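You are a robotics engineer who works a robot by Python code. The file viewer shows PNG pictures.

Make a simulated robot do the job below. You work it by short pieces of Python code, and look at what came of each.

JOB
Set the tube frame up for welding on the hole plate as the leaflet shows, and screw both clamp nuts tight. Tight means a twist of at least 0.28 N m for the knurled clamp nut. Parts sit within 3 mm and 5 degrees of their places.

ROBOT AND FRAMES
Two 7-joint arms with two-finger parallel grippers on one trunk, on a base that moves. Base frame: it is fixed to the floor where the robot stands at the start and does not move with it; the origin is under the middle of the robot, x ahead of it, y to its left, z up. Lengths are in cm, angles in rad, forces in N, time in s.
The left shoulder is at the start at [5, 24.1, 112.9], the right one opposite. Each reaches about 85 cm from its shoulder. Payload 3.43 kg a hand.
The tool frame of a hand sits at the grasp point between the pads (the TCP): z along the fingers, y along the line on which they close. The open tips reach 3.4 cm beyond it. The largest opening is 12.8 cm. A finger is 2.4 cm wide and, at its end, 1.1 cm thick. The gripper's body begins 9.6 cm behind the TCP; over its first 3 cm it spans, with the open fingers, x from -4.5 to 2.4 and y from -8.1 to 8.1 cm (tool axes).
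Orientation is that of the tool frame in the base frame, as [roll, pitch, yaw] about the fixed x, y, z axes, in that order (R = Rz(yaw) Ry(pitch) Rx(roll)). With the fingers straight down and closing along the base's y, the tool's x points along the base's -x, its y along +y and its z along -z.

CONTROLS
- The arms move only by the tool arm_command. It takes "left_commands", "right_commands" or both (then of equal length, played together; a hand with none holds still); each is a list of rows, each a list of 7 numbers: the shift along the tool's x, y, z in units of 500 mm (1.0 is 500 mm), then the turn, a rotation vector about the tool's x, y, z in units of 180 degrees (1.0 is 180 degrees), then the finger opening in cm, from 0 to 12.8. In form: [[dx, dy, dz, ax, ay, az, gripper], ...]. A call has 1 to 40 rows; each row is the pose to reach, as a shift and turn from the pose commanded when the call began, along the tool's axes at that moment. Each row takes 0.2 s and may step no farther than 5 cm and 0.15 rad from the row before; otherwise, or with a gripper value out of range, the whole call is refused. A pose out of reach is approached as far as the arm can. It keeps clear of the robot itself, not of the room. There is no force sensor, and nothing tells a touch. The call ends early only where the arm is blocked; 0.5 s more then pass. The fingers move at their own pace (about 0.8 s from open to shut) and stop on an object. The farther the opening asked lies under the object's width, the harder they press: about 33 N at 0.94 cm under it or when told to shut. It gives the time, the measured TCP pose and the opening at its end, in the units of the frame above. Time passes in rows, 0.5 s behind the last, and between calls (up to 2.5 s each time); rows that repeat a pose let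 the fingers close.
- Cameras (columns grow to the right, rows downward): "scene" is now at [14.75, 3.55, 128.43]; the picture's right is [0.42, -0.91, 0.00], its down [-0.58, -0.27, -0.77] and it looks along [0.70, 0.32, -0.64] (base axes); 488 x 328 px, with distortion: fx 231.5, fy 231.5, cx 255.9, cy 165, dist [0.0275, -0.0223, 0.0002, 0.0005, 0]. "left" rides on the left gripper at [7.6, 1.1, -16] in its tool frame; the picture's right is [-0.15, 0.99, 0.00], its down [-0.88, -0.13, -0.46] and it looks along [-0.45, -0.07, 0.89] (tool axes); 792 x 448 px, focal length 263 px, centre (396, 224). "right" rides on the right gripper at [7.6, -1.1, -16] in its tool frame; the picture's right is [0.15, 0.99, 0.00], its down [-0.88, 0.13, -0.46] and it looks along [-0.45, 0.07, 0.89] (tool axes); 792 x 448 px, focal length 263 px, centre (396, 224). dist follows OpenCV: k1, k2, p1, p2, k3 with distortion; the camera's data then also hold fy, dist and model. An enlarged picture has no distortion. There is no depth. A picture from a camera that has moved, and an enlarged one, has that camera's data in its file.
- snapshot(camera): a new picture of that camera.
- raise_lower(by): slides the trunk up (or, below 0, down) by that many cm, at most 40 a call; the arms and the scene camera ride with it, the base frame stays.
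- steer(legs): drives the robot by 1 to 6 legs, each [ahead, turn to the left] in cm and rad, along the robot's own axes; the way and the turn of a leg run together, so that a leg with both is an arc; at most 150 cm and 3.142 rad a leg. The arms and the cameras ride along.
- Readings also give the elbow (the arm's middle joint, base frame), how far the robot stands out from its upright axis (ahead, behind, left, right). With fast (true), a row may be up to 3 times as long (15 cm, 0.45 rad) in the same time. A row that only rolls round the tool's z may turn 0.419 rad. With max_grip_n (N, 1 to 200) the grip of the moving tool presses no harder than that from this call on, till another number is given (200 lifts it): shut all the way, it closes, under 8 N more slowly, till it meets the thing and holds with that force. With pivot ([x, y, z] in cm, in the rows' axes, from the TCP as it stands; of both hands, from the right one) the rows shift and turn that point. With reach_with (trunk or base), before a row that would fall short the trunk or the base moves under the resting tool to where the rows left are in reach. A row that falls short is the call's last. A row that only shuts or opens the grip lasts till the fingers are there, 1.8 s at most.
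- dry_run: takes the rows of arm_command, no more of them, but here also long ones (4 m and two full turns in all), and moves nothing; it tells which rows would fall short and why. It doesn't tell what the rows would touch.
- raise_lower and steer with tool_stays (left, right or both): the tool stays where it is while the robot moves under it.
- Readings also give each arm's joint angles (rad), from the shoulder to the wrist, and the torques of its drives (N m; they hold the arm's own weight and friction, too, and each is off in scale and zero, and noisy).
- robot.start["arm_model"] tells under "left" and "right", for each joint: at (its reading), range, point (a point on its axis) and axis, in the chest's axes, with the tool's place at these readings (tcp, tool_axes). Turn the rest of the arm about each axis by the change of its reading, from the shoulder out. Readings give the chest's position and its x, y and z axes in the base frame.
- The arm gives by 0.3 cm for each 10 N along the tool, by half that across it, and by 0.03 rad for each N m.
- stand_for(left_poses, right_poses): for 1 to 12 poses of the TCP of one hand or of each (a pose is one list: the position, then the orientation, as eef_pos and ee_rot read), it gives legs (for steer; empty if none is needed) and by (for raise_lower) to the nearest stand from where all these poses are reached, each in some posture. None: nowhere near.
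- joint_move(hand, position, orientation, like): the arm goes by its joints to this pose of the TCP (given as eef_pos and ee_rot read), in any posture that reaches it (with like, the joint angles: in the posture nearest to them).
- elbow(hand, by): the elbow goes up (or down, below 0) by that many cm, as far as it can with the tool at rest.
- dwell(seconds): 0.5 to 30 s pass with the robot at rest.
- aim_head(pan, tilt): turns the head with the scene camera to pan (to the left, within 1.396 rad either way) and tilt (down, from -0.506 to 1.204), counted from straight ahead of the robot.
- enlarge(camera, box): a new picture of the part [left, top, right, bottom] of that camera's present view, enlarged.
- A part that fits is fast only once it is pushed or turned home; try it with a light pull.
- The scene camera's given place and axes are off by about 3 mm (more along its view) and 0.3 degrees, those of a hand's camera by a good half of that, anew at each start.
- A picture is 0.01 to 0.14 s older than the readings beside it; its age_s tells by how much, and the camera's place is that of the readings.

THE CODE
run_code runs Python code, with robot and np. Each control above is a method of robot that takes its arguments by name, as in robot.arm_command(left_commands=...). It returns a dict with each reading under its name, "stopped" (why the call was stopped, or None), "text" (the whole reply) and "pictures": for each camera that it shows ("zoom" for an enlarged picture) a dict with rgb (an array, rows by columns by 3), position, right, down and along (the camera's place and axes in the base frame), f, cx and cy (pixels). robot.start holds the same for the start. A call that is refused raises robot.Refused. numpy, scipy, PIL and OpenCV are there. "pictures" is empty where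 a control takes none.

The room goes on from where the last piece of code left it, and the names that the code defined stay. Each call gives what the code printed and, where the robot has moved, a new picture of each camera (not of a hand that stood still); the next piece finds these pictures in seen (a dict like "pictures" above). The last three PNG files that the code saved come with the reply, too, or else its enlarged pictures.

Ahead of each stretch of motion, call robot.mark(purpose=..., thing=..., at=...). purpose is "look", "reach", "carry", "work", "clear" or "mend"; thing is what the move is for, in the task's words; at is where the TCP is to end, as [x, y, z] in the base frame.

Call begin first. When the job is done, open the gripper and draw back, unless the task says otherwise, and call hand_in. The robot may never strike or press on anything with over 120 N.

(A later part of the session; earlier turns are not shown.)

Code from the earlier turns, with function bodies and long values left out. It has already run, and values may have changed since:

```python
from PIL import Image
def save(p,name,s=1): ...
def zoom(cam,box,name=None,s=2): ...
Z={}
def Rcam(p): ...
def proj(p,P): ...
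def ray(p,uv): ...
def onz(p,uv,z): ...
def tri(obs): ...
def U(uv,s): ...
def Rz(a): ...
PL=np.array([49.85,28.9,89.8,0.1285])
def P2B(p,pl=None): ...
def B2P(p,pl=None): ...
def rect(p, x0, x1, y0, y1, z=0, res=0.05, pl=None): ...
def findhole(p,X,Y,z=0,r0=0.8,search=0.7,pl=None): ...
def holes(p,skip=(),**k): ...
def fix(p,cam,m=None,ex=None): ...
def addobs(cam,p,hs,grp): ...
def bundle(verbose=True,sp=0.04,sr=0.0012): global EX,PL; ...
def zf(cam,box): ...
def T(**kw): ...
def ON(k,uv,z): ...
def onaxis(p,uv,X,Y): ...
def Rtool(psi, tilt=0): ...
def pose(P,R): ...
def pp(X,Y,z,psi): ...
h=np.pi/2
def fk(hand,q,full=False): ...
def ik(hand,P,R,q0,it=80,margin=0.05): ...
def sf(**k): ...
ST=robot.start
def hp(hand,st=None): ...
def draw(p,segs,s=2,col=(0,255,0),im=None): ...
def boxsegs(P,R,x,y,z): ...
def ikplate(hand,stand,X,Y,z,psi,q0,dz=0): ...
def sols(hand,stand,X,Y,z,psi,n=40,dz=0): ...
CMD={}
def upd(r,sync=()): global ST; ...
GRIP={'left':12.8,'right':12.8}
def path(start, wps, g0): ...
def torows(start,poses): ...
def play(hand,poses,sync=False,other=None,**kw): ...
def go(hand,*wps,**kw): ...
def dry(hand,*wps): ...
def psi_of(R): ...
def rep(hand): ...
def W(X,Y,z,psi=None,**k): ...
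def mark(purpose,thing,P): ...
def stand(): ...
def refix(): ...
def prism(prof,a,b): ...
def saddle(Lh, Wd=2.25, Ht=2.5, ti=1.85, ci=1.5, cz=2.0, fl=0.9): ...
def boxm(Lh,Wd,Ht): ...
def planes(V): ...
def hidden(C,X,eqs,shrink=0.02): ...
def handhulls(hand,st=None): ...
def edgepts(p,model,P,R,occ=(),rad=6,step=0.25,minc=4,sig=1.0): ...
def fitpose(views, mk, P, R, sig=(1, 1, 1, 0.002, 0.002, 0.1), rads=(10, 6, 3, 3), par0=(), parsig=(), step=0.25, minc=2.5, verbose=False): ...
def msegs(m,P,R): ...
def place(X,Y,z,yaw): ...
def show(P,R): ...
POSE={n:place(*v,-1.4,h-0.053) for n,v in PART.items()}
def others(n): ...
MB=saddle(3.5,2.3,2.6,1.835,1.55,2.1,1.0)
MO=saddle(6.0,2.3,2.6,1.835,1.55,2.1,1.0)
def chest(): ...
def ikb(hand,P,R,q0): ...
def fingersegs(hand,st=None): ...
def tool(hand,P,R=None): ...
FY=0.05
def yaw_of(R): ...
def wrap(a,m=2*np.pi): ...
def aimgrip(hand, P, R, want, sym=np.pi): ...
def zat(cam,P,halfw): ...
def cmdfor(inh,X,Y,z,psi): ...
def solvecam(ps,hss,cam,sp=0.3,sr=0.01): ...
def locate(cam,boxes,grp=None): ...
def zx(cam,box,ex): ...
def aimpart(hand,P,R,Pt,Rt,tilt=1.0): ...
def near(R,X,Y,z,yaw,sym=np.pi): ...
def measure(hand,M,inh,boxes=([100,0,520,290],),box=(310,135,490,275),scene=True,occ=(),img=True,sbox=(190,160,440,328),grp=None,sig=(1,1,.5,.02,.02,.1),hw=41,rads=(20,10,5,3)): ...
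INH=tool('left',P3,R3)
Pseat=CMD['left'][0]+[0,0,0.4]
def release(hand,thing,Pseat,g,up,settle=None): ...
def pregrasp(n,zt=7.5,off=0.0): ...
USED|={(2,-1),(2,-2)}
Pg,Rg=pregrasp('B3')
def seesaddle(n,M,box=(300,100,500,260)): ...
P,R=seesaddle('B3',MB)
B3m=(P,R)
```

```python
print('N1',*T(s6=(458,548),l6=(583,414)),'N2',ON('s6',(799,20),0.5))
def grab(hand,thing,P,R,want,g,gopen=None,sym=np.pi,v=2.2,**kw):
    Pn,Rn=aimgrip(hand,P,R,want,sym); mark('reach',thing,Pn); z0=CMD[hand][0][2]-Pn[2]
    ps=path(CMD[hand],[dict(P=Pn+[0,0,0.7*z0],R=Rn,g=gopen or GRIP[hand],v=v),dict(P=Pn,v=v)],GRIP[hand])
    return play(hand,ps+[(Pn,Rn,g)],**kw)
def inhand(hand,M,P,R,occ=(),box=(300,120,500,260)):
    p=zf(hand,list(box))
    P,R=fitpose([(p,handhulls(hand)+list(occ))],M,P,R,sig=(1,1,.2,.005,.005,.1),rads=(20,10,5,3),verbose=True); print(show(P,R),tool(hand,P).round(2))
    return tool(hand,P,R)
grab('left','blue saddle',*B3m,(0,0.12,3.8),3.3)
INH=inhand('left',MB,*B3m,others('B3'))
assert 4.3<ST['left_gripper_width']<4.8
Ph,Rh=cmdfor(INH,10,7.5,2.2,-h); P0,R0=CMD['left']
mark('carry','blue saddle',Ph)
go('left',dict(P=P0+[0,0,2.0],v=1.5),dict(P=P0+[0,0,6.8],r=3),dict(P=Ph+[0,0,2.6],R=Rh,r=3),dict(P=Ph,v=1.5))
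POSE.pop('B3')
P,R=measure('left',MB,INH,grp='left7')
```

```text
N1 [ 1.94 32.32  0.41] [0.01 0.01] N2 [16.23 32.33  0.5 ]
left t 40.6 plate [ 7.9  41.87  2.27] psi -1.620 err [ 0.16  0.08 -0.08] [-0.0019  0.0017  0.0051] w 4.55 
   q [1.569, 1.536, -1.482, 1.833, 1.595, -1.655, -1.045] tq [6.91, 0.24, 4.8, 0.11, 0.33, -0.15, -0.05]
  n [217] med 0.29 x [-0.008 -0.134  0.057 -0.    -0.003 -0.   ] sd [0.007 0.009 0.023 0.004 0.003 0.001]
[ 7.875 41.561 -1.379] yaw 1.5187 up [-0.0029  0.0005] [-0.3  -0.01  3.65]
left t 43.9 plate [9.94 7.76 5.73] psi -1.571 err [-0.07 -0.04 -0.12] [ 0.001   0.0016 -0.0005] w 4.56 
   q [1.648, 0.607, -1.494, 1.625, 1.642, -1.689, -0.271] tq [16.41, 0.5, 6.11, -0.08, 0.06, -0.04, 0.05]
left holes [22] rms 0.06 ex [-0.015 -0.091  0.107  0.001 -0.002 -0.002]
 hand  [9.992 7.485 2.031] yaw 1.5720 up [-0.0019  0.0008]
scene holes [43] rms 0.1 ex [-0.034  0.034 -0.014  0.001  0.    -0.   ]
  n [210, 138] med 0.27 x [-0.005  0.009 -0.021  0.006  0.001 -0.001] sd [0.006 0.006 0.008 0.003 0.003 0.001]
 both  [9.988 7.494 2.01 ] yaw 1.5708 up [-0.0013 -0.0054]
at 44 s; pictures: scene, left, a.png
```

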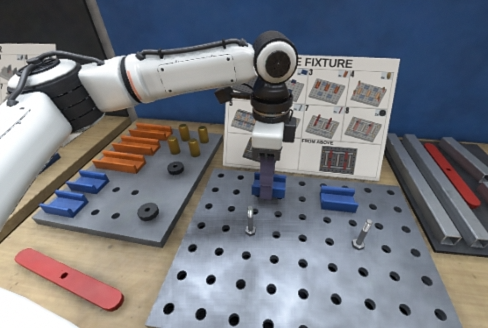

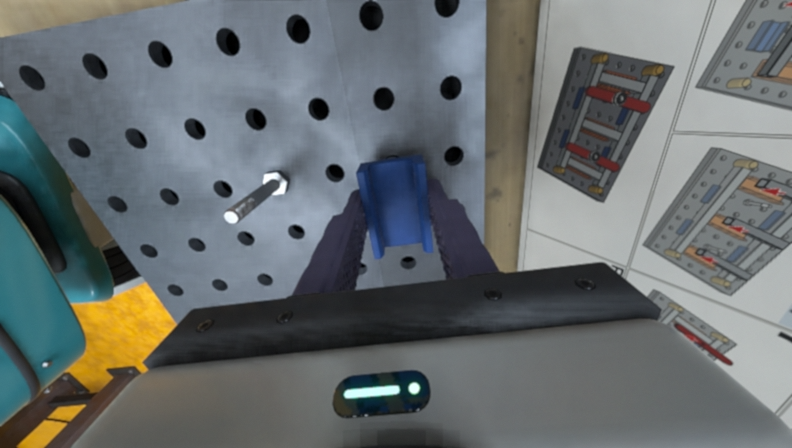

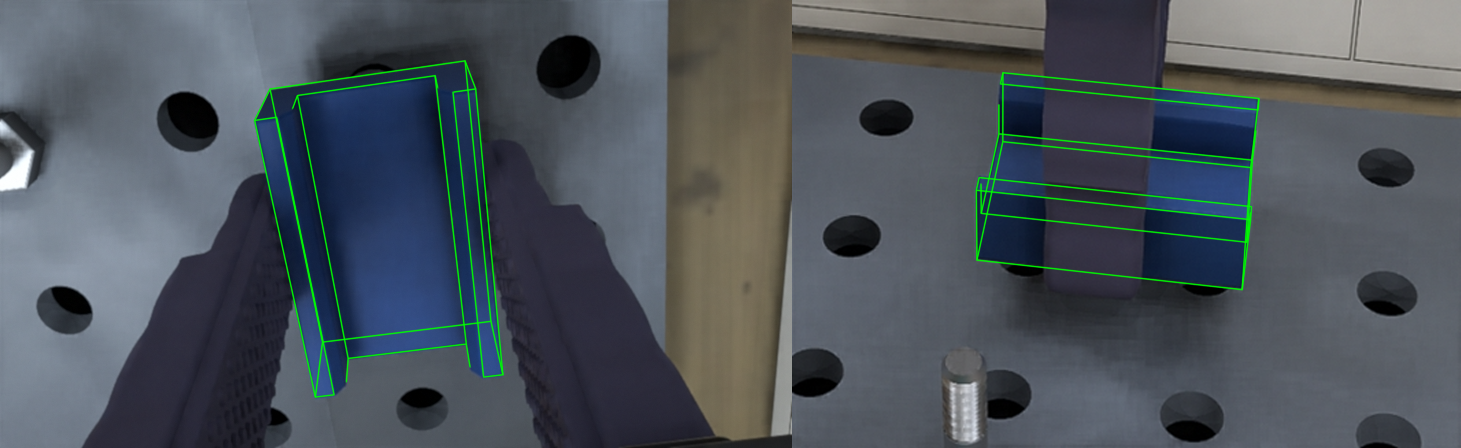

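```python
def insert(hand,thing,P,R,X,Y,z,yaw,over=0.5,v=0.8,sym=np.pi,tilt=0.5,lead=0.3):
    Rt=near(R,X,Y,z,yaw,sym)[1] if yaw is not None else Rz(yaw_of(R))
    Pn,Rn=aimpart(hand,P,R,P2B([X,Y,z]),Rt,tilt); mark('work',thing,Pn)
    go(hand,dict(P=np.r_[Pn[:2],CMD[hand][0][2]-lead],R=Rn,v=.5),dict(P=Pn-[0,0,over],v=v))
    return Pn
Pseat=insert('left','blue saddle',P,R,10,7.5,0,h)
P,R=measure('left',MB,INH)
```

```text
left t 45.1 plate [10.08  7.69  3.56] psi -1.572 err [ 0.06 -0.12  0.22] [ 0.0007 -0.     -0.0015] w 4.56 
   q [1.607, 0.616, -1.506, 1.632, 1.607, -1.653, -0.274] tq [13.48, 1.51, 3.71, -0.64, -0.77, 0.04, 0.01]
left holes [19] rms 0.06 ex [ 0.008  0.072  0.011  0.002 -0.001 -0.001]
 hand  [10.045  7.504 -0.047] yaw 1.5714 up [0.0011 0.0033]
scene holes [43] rms 0.11 ex [-0.071  0.04  -0.027  0.001  0.    -0.   ]
  n [220, 149] med 0.24 x [-0.001 -0.001 -0.022  0.002 -0.    -0.001] sd [0.006 0.006 0.009 0.003 0.003 0.001]
 both  [10.044  7.503 -0.069] yaw 1.5705 up [0.0005 0.0015]
at 45 s; pictures: scene, left, a.png
```

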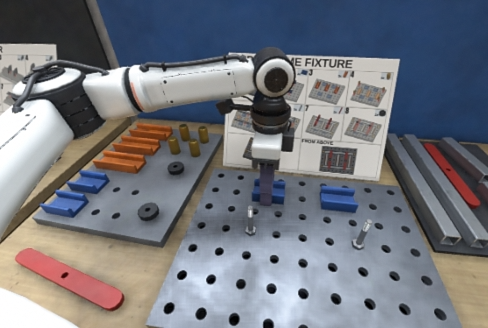

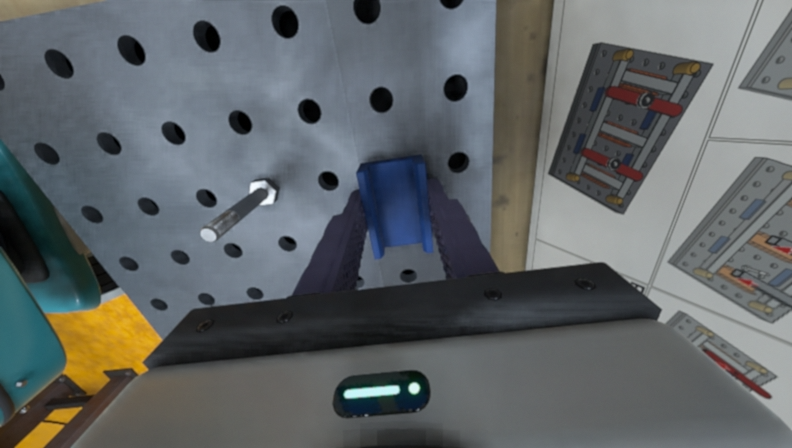

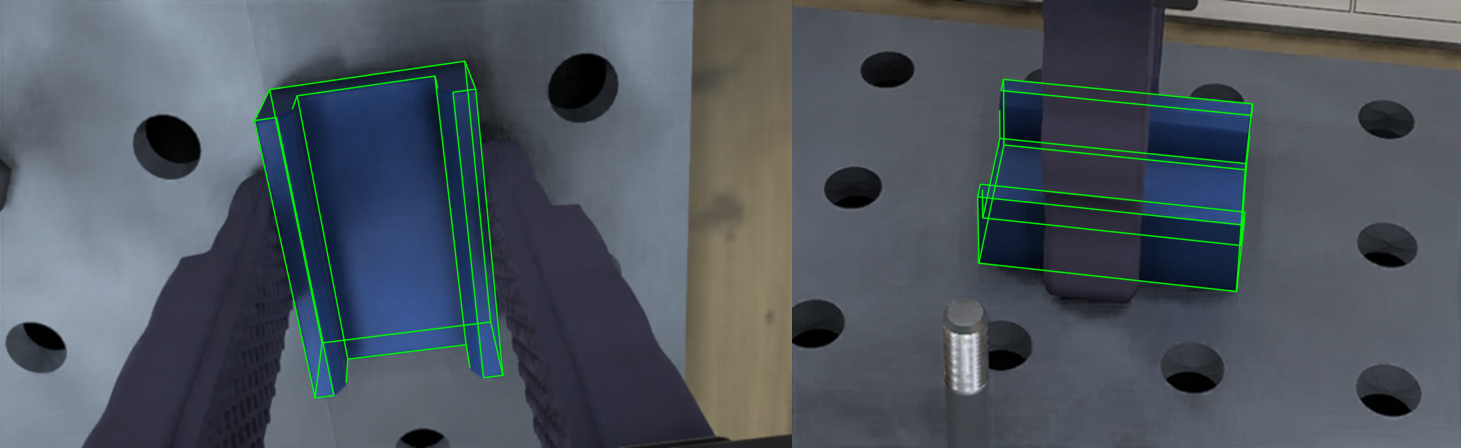

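```python
release('left','blue saddle',Pseat+[0,0,-0.25],6.0,4.4)
USED|={(2,1),(2,2)}
Pg,Rg=pregrasp('B4'); mark('reach','blue saddle',Pg)
go('left',dict(P=Pg,R=Rg))
Bm=seesaddle('B4',MB)
```

```text
left t 47.0 plate [9.88 7.79 7.94] psi -1.572 err [-0.14 -0.03 -0.05] [ 0.0007 -0.     -0.0015] w 6.05 
   q [1.709, 0.607, -1.497, 1.611, 1.693, -1.714, -0.276] tq [15.83, -0.14, 5.67, -0.84, 0.11, -0.1, -0.04]
left t 50.0 plate [ 8.21 51.32  7.6 ] psi -1.631 err [-0.11  0.09  0.1 ] [-0.0001 -0.0016 -0.0044] w 6.05 
   q [1.618, 1.604, -1.374, 1.597, 1.576, -1.815, -1.36] tq [6.46, -0.65, 5.38, -0.08, -0.06, 0.0, -0.01]
  n [252] med 0.37 x [ 0.127 -0.193 -0.064 -0.    -0.001  0.004] sd [0.007 0.011 0.036 0.003 0.003 0.002]
[ 8.477 51.024 -1.505] yaw 1.5190 up [-0.0006  0.0016] [-0.28  0.27  9.11]
at 50 s; pictures: scene, left, a.png
```

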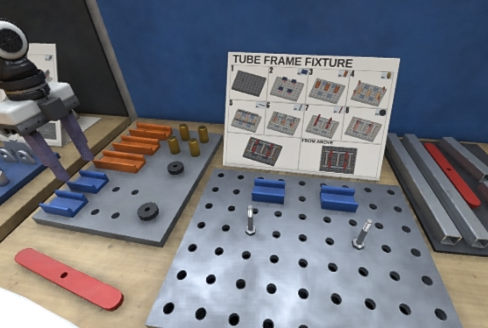

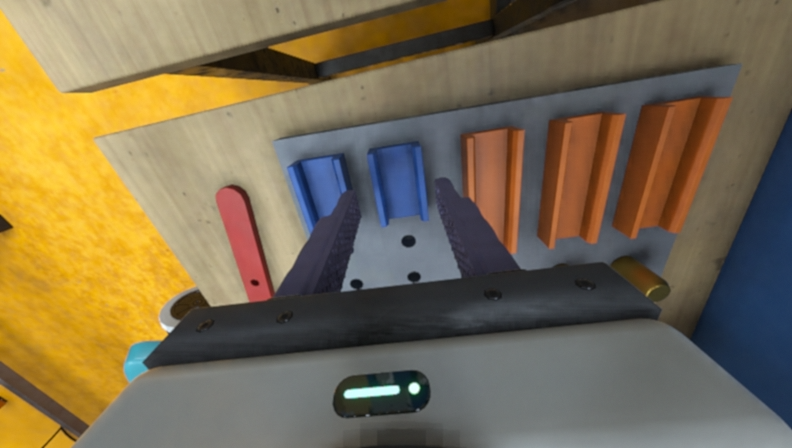

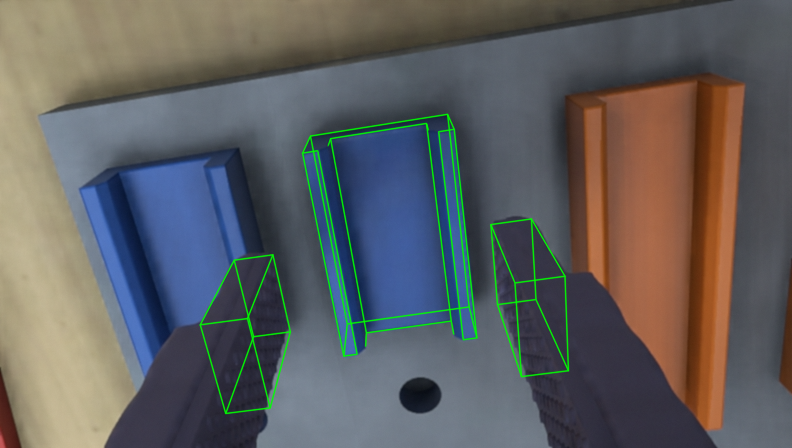

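```python
grab('left','blue saddle',*Bm,(0,0.12,3.8),3.3)
INH=inhand('left',MB,*Bm,others('B4'))
assert 4.3<ST['left_gripper_width']<4.8
Ph,Rh=cmdfor(INH,-10,-7.5,2.2,-h); P0,R0=CMD['left']
wp=[dict(P=P0+[0,0,2.0],v=1.5),dict(P=P0+[0,0,6.8],r=3),dict(P=P2B([-9,17,8.6]),R=Rh,r=10),dict(P=Ph+[0,0,1.8],r=2),dict(P=Ph,v=1.5)]
dry('left',*wp)
```

```text
left t 51.8 plate [ 8.42 50.95  2.26] psi -1.618 err [-0.06  0.01  0.07] [ 0.0001  0.0026 -0.0002] w 4.54 
   q [1.518, 1.621, -1.447, 1.627, 1.578, -1.644, -1.333] tq [7.06, 0.35, 5.66, -0.28, -0.03, 0.0, 0.0]
  n [217] med 0.3 x [ 0.009 -0.035  0.149  0.    -0.001  0.004] sd [0.006 0.009 0.022 0.004 0.003 0.001]
[ 8.482 50.988 -1.356] yaw 1.5234 up [-0.002   0.0017] [0.05 0.07 3.62]
20 every row is in reach
at 52 s; pictures: scene, left, 181_zoom.png
```

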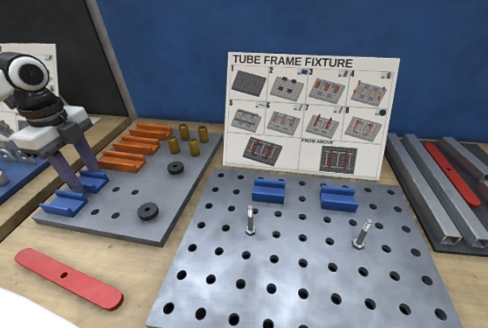

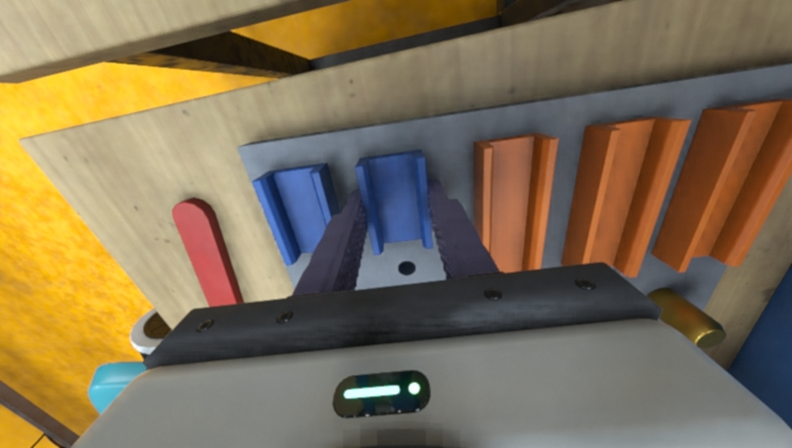

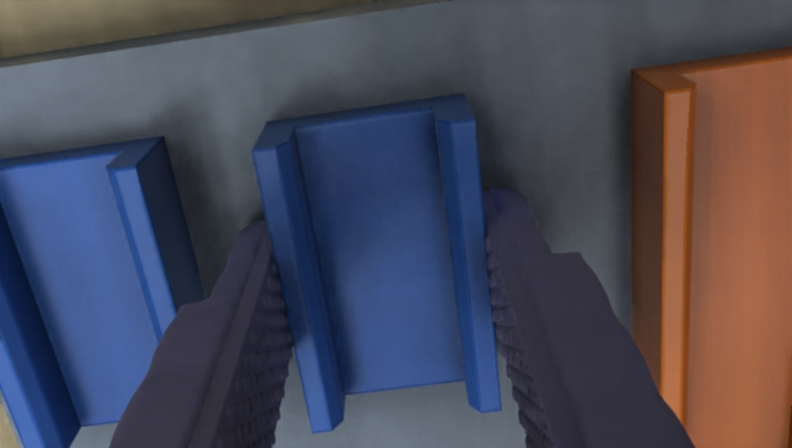

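```python
mark('carry','blue saddle',Ph)
go('left',*wp); POSE.pop('B4')
P,R=measure('left',MB,INH,boxes=([280,0,700,290],),grp='left8',scene=False)
```

```text
left t 56.2 plate [-9.99 -7.64  5.76] psi -1.572 err [ 0.09 -0.09 -0.06] [ 0.004   0.0016 -0.0015] w 4.54 
   q [1.747, 0.113, -1.545, 1.808, 1.756, -1.576, 0.405] tq [13.69, 0.94, 5.65, -0.84, 0.03, 0.02, 0.03]
left holes [17] rms 0.06 ex [-0.13  -0.082  0.004  0.001  0.001 -0.002]
 hand  [-10.047  -7.407   2.061] yaw 1.5693 up [-0.0016 -0.0022]
at 56 s; pictures: scene, left, a.png
```

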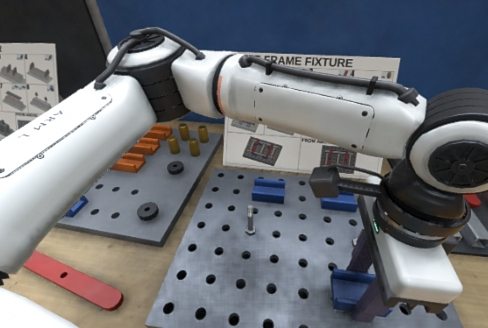

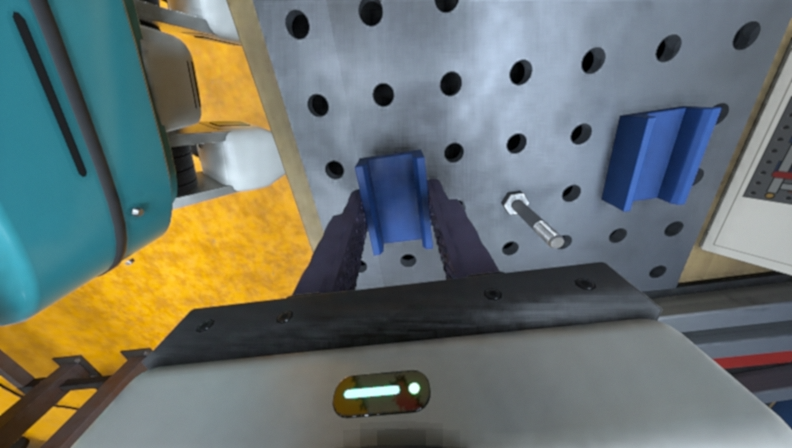

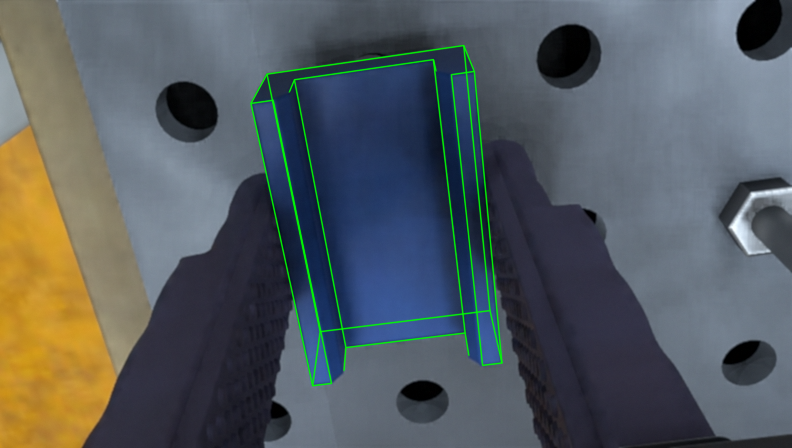

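```python
Pseat=insert('left','blue saddle',P,R,-10,-7.5,0,h)
P,R=measure('left',MB,INH,boxes=([280,0,700,290],),scene=False)
assert B2P(P)[2]<0.05
release('left','blue saddle',Pseat+[0,0,-0.2],6.0,4.4)
USED|={(-2,-1),(-2,-2)}
Pg,Rg=pregrasp('B2'); mark('reach','blue saddle',Pg)
go('left',dict(P=P2B([-9,19,7.8]),r=10),dict(P=Pg,R=Rg))
Bm=seesaddle('B2',MB)
```

```text
left t 57.2 plate [-9.99 -7.68  3.66] psi -1.570 err [ 0.03 -0.04  0.41] [-0.0009  0.0008 -0.001 ] w 4.55 
   q [1.71, 0.113, -1.578, 1.819, 1.707, -1.545, 0.41] tq [10.92, 0.48, 3.62, -0.48, 0.0, 0.32, -0.04]
left holes [15] rms 0.05 ex [-0.079 -0.107  0.105 -0.004  0.001 -0.001]
 hand  [-9.996 -7.549 -0.069] yaw 1.5704 up [-0.006   0.0065]
left t 58.9 plate [-9.96 -7.59  7.83] psi -1.570 err [ 0.06  0.04 -0.12] [-0.0019  0.0008 -0.001 ] w 6.03 
   q [1.792, 0.115, -1.513, 1.796, 1.803, -1.599, 0.398] tq [13.04, 0.8, 4.99, -1.59, 0.07, -0.09, -0.04]
left t 62.9 plate [ 1.19 51.57  7.37] psi -1.629 err [-0.13 -0.02 -0.13] [-0.0019  0.0017 -0.0047] w 6.03 
   q [1.669, 1.822, -1.398, 1.848, 1.623, -1.836, -1.318] tq [3.67, -1.58, 5.2, -0.23, 0.11, -0.08, -0.02]
  n [251] med 0.3 x [ 0.156 -0.041 -0.011 -0.    -0.    -0.002] sd [0.007 0.011 0.035 0.003 0.003 0.002]
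[ 1.52  51.533 -1.445] yaw 1.5150 up [0.0026 0.0005] [-0.    0.35  8.81]
at 63 s; pictures: scene, left, a.png
```

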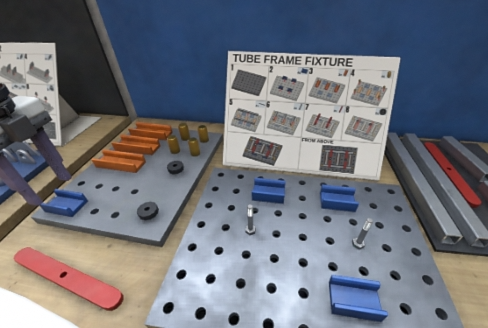

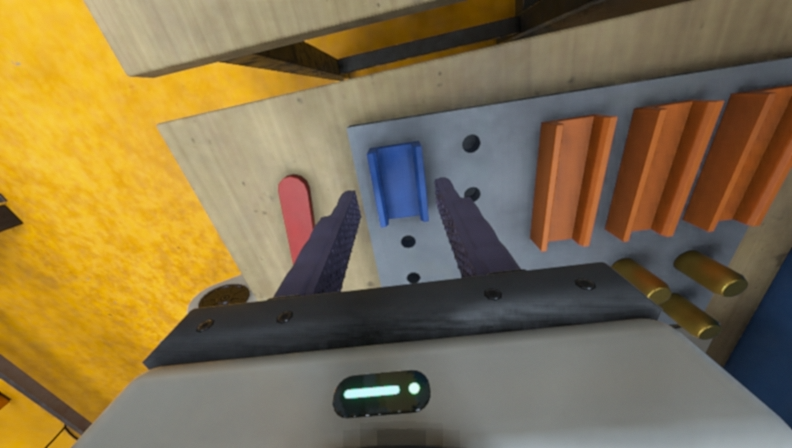

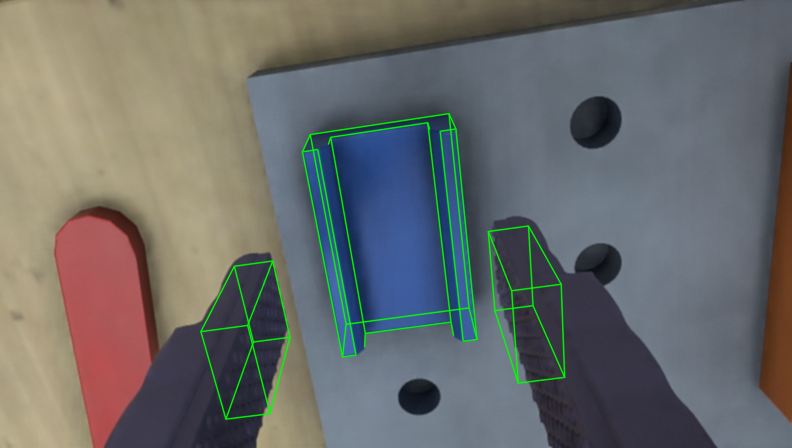

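```python
grab('left','blue saddle',*Bm,(0,0.12,3.8),3.3)
INH=inhand('left',MB,*Bm,others('B2'))
assert 4.3<ST['left_gripper_width']<4.8
Ph,Rh=cmdfor(INH,-10,7.5,2.2,-h); P0,R0=CMD['left']
wp=[dict(P=P0+[0,0,2.0],v=1.5),dict(P=P0+[0,0,6.8],r=3),dict(P=P2B([-4,26,8.6]),r=10),dict(P=Ph+[0,0,1.8],R=Rh,r=2),dict(P=Ph,v=1.5)]
def okay(hand,*wps):
    rows=torows(CMD[hand],path(CMD[hand],wps,GRIP[hand]))
    if len(rows)>40: rows=rows[::-1][::2][::-1]
    t=robot.dry_run(**{hand+'_commands':rows})['text']
    assert t.startswith('every row'),t
okay('left',*wp)
mark('carry','blue saddle',Ph)
go('left',*wp); POSE.pop('B2')
P,R=measure('left',MB,INH,boxes=([280,0,700,290],),grp='left9',scene=False)
```

```text
left t 64.8 plate [ 1.44 51.3   2.53] psi -1.621 err [-0.09 -0.27  0.05] [-0.0029  0.0027  0.0006] w 4.53 
   q [1.653, 1.841, -1.539, 1.874, 1.585, -1.682, -1.309] tq [4.27, -1.02, 5.2, -0.09, 0.0, 0.11, -0.03]
  n [218] med 0.28 x [ 0.032 -0.151  0.104 -0.001 -0.002  0.006] sd [0.006 0.009 0.023 0.004 0.003 0.001]
[ 1.533 51.38  -1.341] yaw 1.5212 up [0.001  0.0022] [0.1  0.1  3.87]
left t 68.4 plate [-10.02   7.37   6.28] psi -1.572 err [ 0.08 -0.03  0.21] [-0.001   0.0026 -0.0015] w 4.53 
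   q [1.742, 0.604, -1.496, 2.288, 1.794, -1.607, 0.398] tq [11.86, 0.55, 4.66, -1.02, 0.02, 0.03, 0.01]
left holes [18] rms 0.06 ex [-0.083  0.057  0.06   0.     0.    -0.   ]
 hand  [-10.074   7.537   2.182] yaw 1.5717 up [-0.0018  0.005 ]
at 68 s; pictures: scene, left, a.png
```

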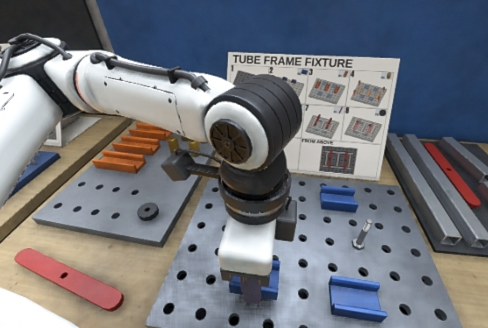

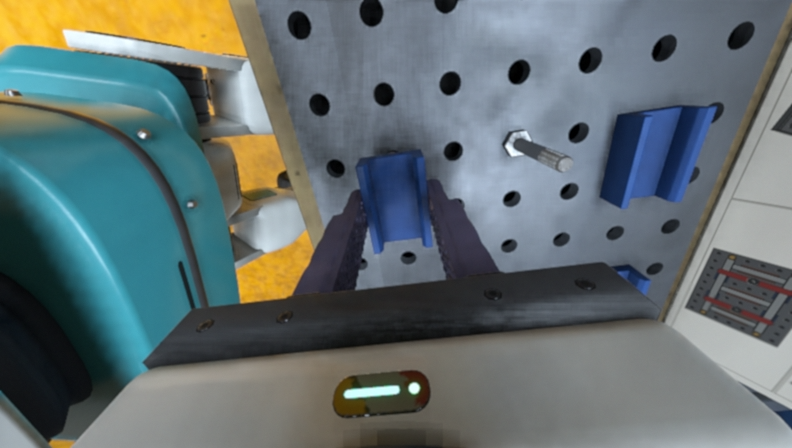

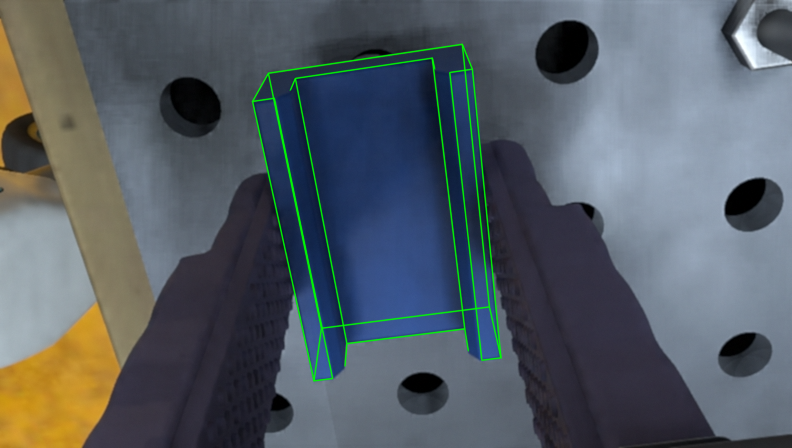

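```python
Pseat=insert('left','blue saddle',P,R,-10,7.5,0,h)
P,R=measure('left',MB,INH,boxes=([280,0,700,290],),scene=False)
assert B2P(P)[2]<0.05
release('left','blue saddle',Pseat+[0,0,-0.15],6.0,4.4)
USED|={(-2,1),(-2,2)}
Pg,Rg=pregrasp('O1',8.0,off=-2.6); mark('reach','orange saddle',Pg)
wp=[dict(P=P2B([-7,21,9.0]),r=8),dict(P=Pg,R=Rg)]
okay('left',*wp); go('left',*wp)
Om=seesaddle('O1',MO,box=(280,50,520,250))
```

```text
left t 69.5 plate [-9.9   7.32  3.94] psi -1.572 err [ 0.12 -0.03  0.55] [-0.0035  0.0017 -0.0006] w 4.53 
   q [1.695, 0.604, -1.538, 2.295, 1.717, -1.58, 0.4] tq [8.72, -0.78, 2.06, -0.82, 0.04, 0.33, -0.08]
left holes [17] rms 0.05 ex [-0.053 -0.024  0.114  0.     0.001  0.   ]
 hand  [-9.966  7.439 -0.058] yaw 1.5711 up [-0.0052  0.0016]
left t 71.5 plate [-10.     7.43   8.25] psi -1.572 err [0.02 0.07 0.11] [-0.0045 -0.0003 -0.0007] w 6.02 
   q [1.772, 0.602, -1.445, 2.269, 1.852, -1.644, 0.394] tq [11.77, -0.42, 4.05, -1.76, 0.08, -0.09, -0.04]
left t 74.7 plate [16.43 45.78  7.98] psi -1.620 err [ 0.    0.11 -0.02] [-0.0049  0.0028  0.0033] w 6.02 
   q [1.707, 1.295, -1.473, 1.328, 1.555, -1.801, -1.309] tq [11.23, -1.47, 5.13, 0.49, -0.06, 0.03, 0.02]
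  n [341] med 0.38 x [ 0.123 -0.01   0.037 -0.001 -0.002 -0.   ] sd [0.007 0.009 0.031 0.003 0.003 0.001]
[16.74  48.244 -1.363] yaw 1.5177 up [-0.0018  0.0009] [2.52 0.21 9.33]
at 75 s; pictures: scene, left, a.png
```

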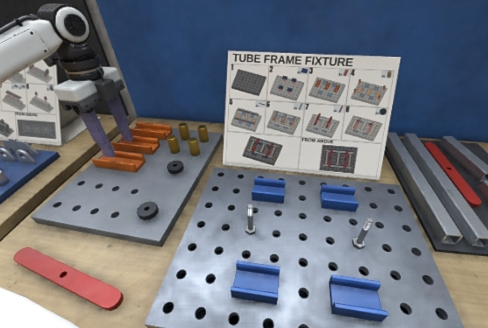

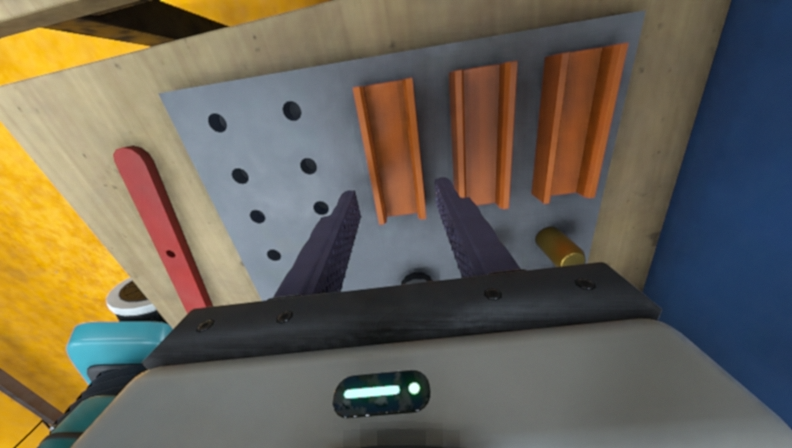

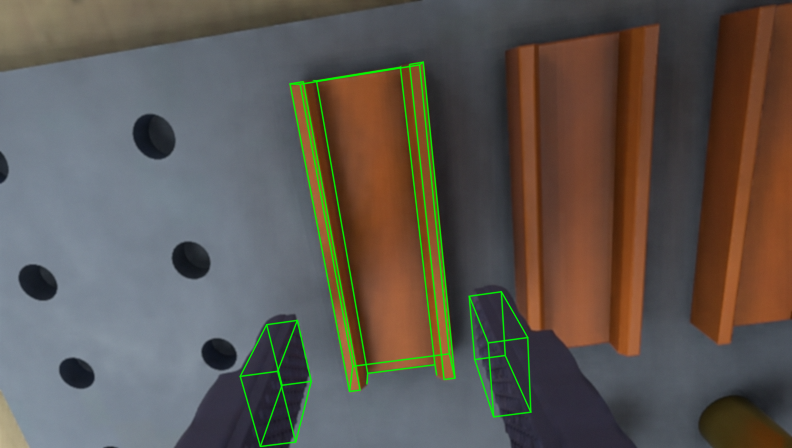

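```python
OB=(280,40,520,250)
grab('left','orange saddle',*Om,(2.6,0.12,3.75),3.3)
INH=inhand('left',MO,*Om,others('O1'),box=OB)
assert 4.3<ST['left_gripper_width']<4.8
Ph,Rh=cmdfor(INH,0,15,2.3,0); P0,R0=CMD['left']
wp=[dict(P=P0+[0,0,2.0],v=1.5),dict(P=P0+[0,0,7.3],r=3),dict(P=Ph+Rz(PL[3])@[0,1.5,2.8],R=Rh,r=2),dict(P=Ph,v=1.5)]
okay('left',*wp)
mark('carry','orange saddle',Ph)
go('left',*wp); POSE.pop('O1')
P,R=measure('left',MO,INH,boxes=([100,0,560,290],),box=OB,grp='left10',scene=False)
```

```text
left t 76.5 plate [16.6  45.62  2.32] psi -1.626 err [ 0.13  0.07 -0.09] [0.0011 0.0015 0.0008] w 4.56 
   q [1.585, 1.316, -1.499, 1.367, 1.559, -1.656, -1.299] tq [11.48, -0.29, 5.67, 0.01, -0.16, 0.61, 0.0]
  n [291] med 0.3 x [ 0.106 -0.129 -0.041 -0.003 -0.003 -0.001] sd [0.008 0.008 0.023 0.003 0.004 0.001]
[16.828 48.103 -1.403] yaw 1.5169 up [-0.0041  0.0045] [2.49 0.09 3.73]
left t 80.8 plate [ 2.42 14.85  5.91] psi 0.002 err [-0.07 -0.06 -0.12] [ 0.0036 -0.002   0.0019] w 4.56 
   q [1.689, 0.897, -1.503, 2.047, 1.709, -1.682, 1.44] tq [12.51, 0.03, 5.66, -1.04, 0.11, 0.05, -0.04]
left holes [17] rms 0.06 ex [ 0.106  0.028  0.064 -0.001  0.002 -0.   ]
 hand  [-0.045 15.063  2.137] yaw -3.1365 up [-0.0058 -0.0253]
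at 81 s; pictures: scene, left, a.png
```

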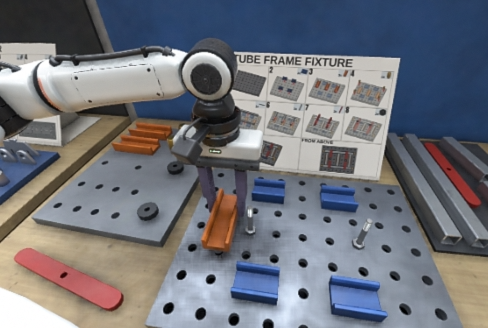

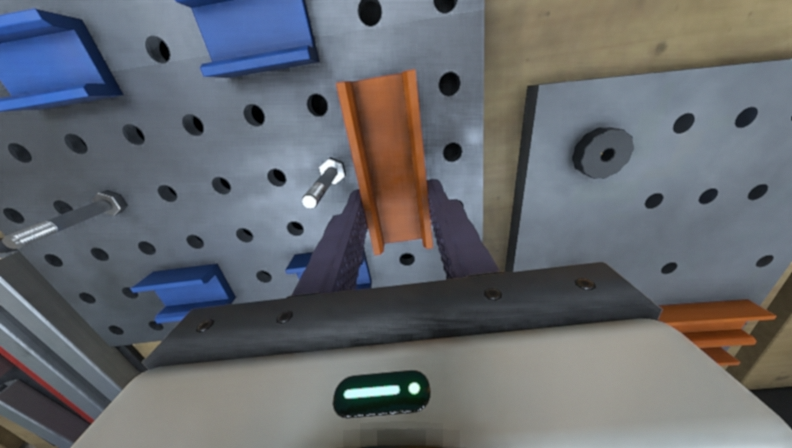

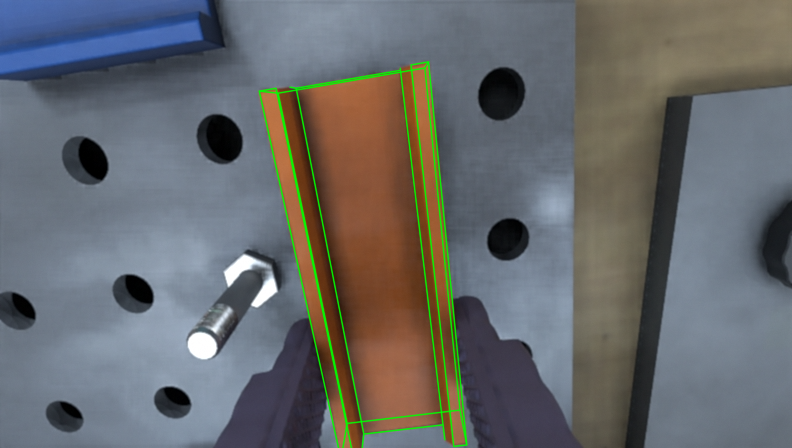

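```python
OB=(285,55,515,265)
P,R=measure('left',MO,INH,boxes=([100,0,560,290],),box=OB,scene=True,hw=50,sig=(1,1,.5,.007,.007,.1))
```

```text
left holes [17] rms 0.06 ex [ 0.106  0.027  0.064 -0.001  0.002 -0.   ]
 hand  [-0.045 15.041  2.122] yaw -3.1359 up [-0.0082 -0.0144]
scene holes [32] rms 0.12 ex [-0.01   0.038 -0.006  0.001 -0.     0.   ]
  n [303, 286] med 0.27 x [ 0.05  -0.029 -0.096 -0.012  0.001 -0.001] sd [0.01  0.006 0.013 0.003 0.002 0.001]
 both  [ 0.    15.006  2.026] yaw -3.1365 up [-0.0057 -0.0023]
at 81 s; pictures: a.png
```

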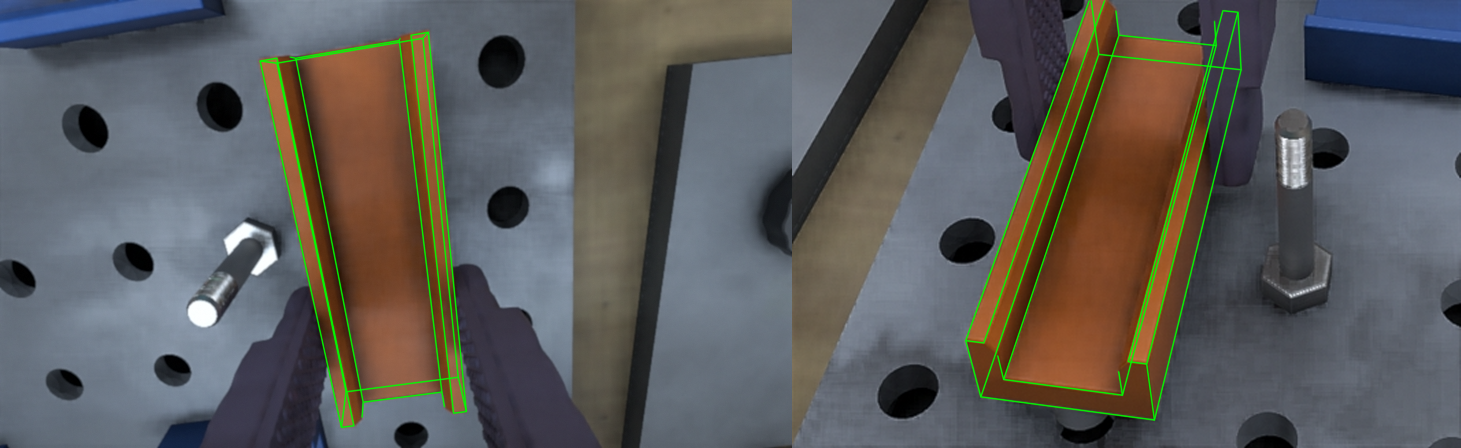

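```python
INH=tool('left',P,R)
Pseat=insert('left','orange saddle',P,R,0,15,0,0)
P,R=measure('left',MO,INH,boxes=([100,0,560,290],),box=OB,scene=True,hw=50,sig=(1,1,.5,.007,.007,.1))
```

```text
left t 81.8 plate [ 2.4  14.88  3.67] psi -0.006 err [-0.1  -0.02  0.18] [-0.0005 -0.0009 -0.001 ] w 4.56 
   q [1.642, 0.904, -1.524, 2.054, 1.66, -1.642, 1.428] tq [12.08, 0.47, 4.49, -0.29, 0.02, 0.11, 0.01]
left holes [15] rms 0.07 ex [ 0.027  0.054  0.036  0.003  0.    -0.002]
 hand  [ 0.042 15.055 -0.022] yaw 3.1409 up [-0.0011 -0.0037]
scene holes [31] rms 0.12 ex [-0.01   0.029  0.014  0.    -0.     0.   ]
  n [305, 286] med 0.3 x [ 0.015 -0.035 -0.06  -0.012  0.001  0.   ] sd [0.008 0.007 0.013 0.003 0.002 0.001]
 both  [ 0.053 15.018 -0.081] yaw 3.1413 up [0.0009 0.0077]
at 82 s; pictures: scene, left, a.png
```

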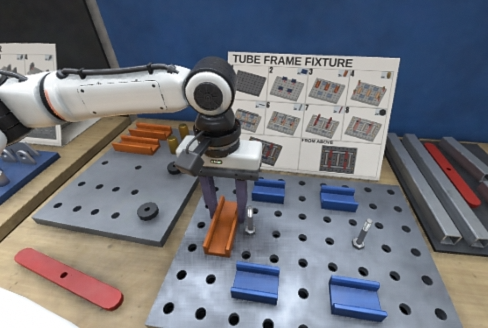

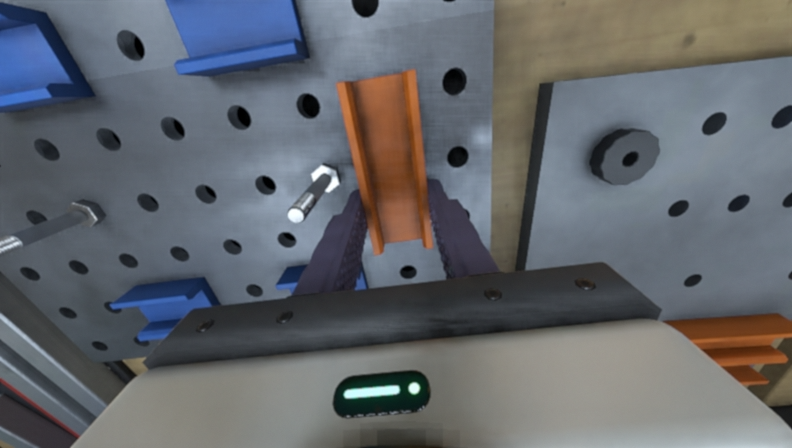

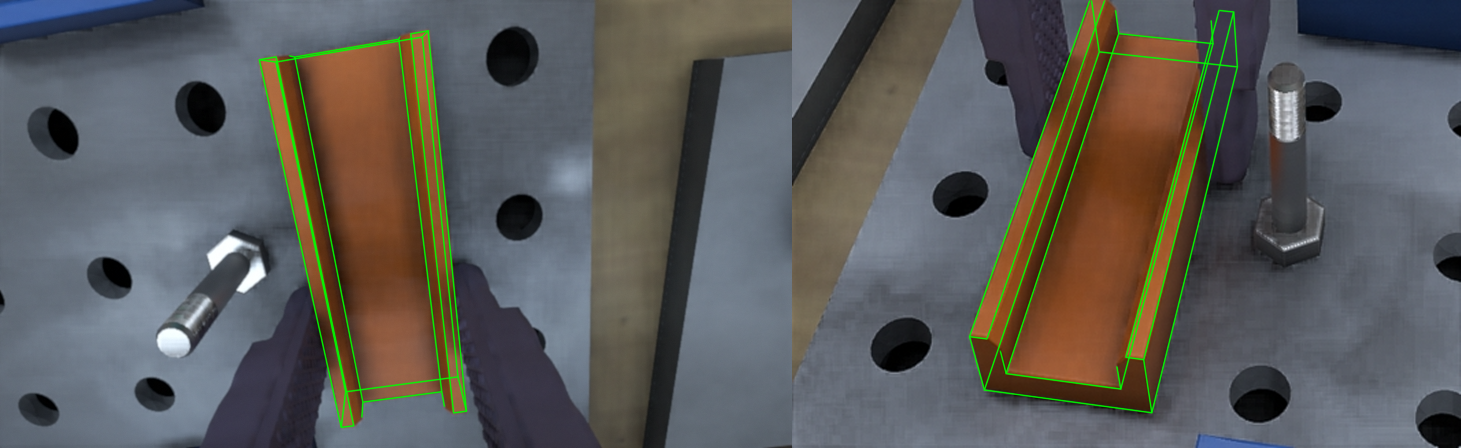

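```python
release('left','orange saddle',Pseat+[0,0,-0.25],5.8,5.2)
USED|={(-1,3),(0,3),(1,3)}
Pg,Rg=pregrasp('O2',8.2,off=-1.5); mark('reach','orange saddle',Pg)
wp=[dict(P=Pg,R=Rg,g=6.0)]
okay('left',*wp); go('left',*wp)
Om=seesaddle('O2',MO,box=(280,50,520,250))
```

```text
left t 83.6 plate [ 2.65 14.93  9.03] psi -0.006 err [0.15 0.03 0.09] [-0.0025 -0.0029 -0.001 ] w 5.75 
   q [1.73, 0.887, -1.449, 2.014, 1.77, -1.745, 1.424] tq [12.29, -0.84, 4.82, -1.23, 0.06, -0.05, -0.02]
left t 87.3 plate [24.06 46.23  8.31] psi -1.627 err [-0.2  -0.12  0.11] [-0.0018  0.0037 -0.0037] w 5.95 
   q [1.726, 0.995, -1.513, 0.794, 1.503, -1.766, -1.552] tq [14.35, -1.14, 3.29, 0.82, -0.08, 0.06, 0.04]
  n [370] med 0.29 x [ 0.133 -0.225  0.047 -0.    -0.    -0.001] sd [0.007 0.007 0.03  0.003 0.003 0.001]
[24.493 47.609 -1.353] yaw 1.5172 up [-0.0004  0.0005] [1.42 0.39 9.66]
at 87 s; pictures: scene, left, a.png
```

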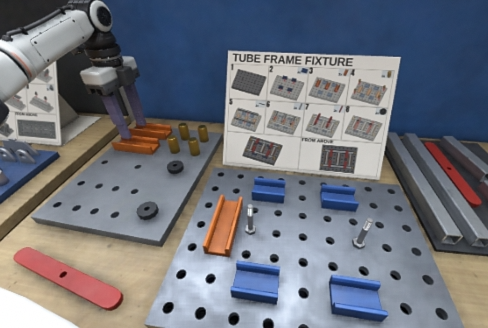

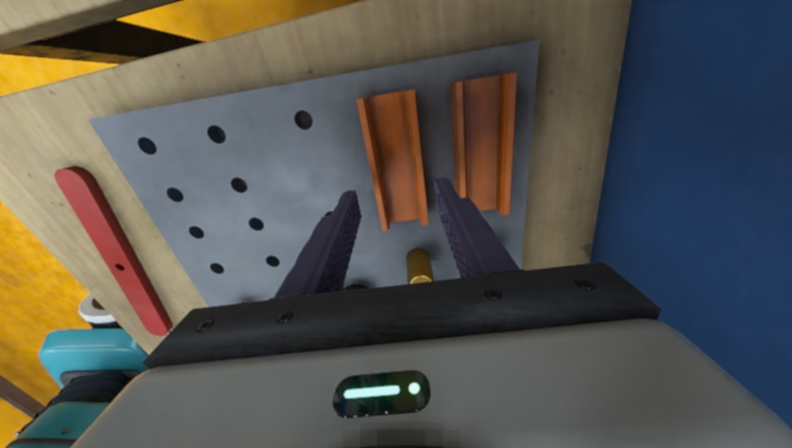

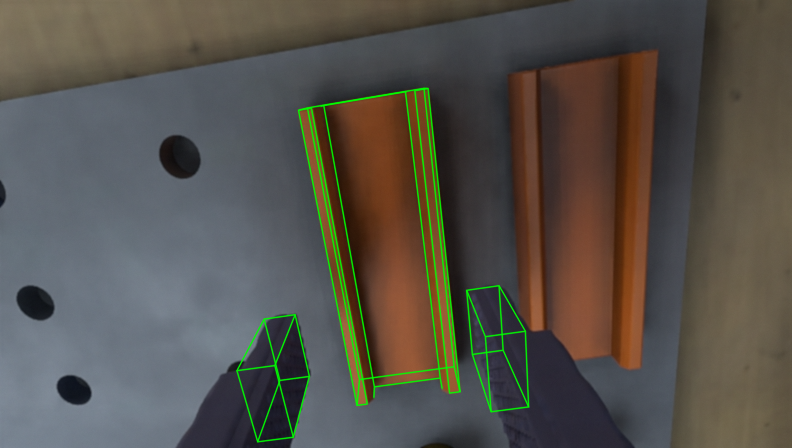

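```python
grab('left','orange saddle',*Om,(1.5,0.1,3.75),3.3)
INH=inhand('left',MO,*Om,others('O2'),box=OB)
assert 4.3<ST['left_gripper_width']<4.8
Ph,Rh=cmdfor(INH,0,0,2.3,0); P0,R0=CMD['left']; Rm=Rtool(-0.5+PL[3])
wp=[dict(P=P0+[0,0,2.0],v=1.5),dict(P=P0+[0,0,8],r=3),dict(P=P2B([8,16,13.6]),R=Rm,r=6),dict(P=Ph+Rz(PL[3])@[0,0.5,7.6],R=Rh,r=4),dict(P=Ph,v=2)]
okay('left',*wp)
mark('carry','orange saddle',Ph)
go('left',*wp); POSE.pop('O2')
P,R=measure('left',MO,INH,boxes=([100,0,700,290],),box=(285,65,515,275),grp='left11',scene=True,hw=55,sig=(1,1,.5,.007,.007,.1))
```

```text
left t 89.1 plate [24.44 46.14  2.23] psi -1.619 err [-0.07 -0.09 -0.06] [-0.0009  0.0026  0.0013] w 4.54 
   q [1.59, 1.016, -1.496, 0.834, 1.517, -1.649, -1.524] tq [13.83, 0.0, 3.84, 0.77, 0.1, 0.3, 0.01]
  n [330] med 0.28 x [ 0.115  0.063 -0.063 -0.     0.001  0.004] sd [0.008 0.006 0.022 0.003 0.004 0.001]
[24.616 47.657 -1.416] yaw 1.5210 up [0.001  0.0007] [1.52 0.11 3.64]
left t 93.7 plate [ 1.46 -0.23  5.94] psi 0.001 err [-0.06 -0.12 -0.  ] [0.0046 0.003  0.0008] w 4.54 
   q [1.712, 0.412, -1.552, 1.745, 1.716, -1.625, 1.618] tq [15.23, 0.04, 6.07, -0.6, 0.06, 0.05, 0.04]
left holes [21] rms 0.07 ex [ 0.132  0.037  0.074  0.002  0.    -0.001]
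 hand  [-0.01   0.183  2.268] yaw 3.1376 up [ 0.0012 -0.0187]
scene holes [32] rms 0.11 ex [-0.04   0.039 -0.017  0.001  0.    -0.   ]
  n [333, 292] med 0.33 x [ 0.004 -0.044 -0.02  -0.012 -0.003  0.003] sd [0.005 0.007 0.014 0.003 0.002 0.001]
 both  [-0.011  0.139  2.248] yaw 3.1402 up [ 0.0002 -0.0062]
at 94 s; pictures: scene, left, a.png
```

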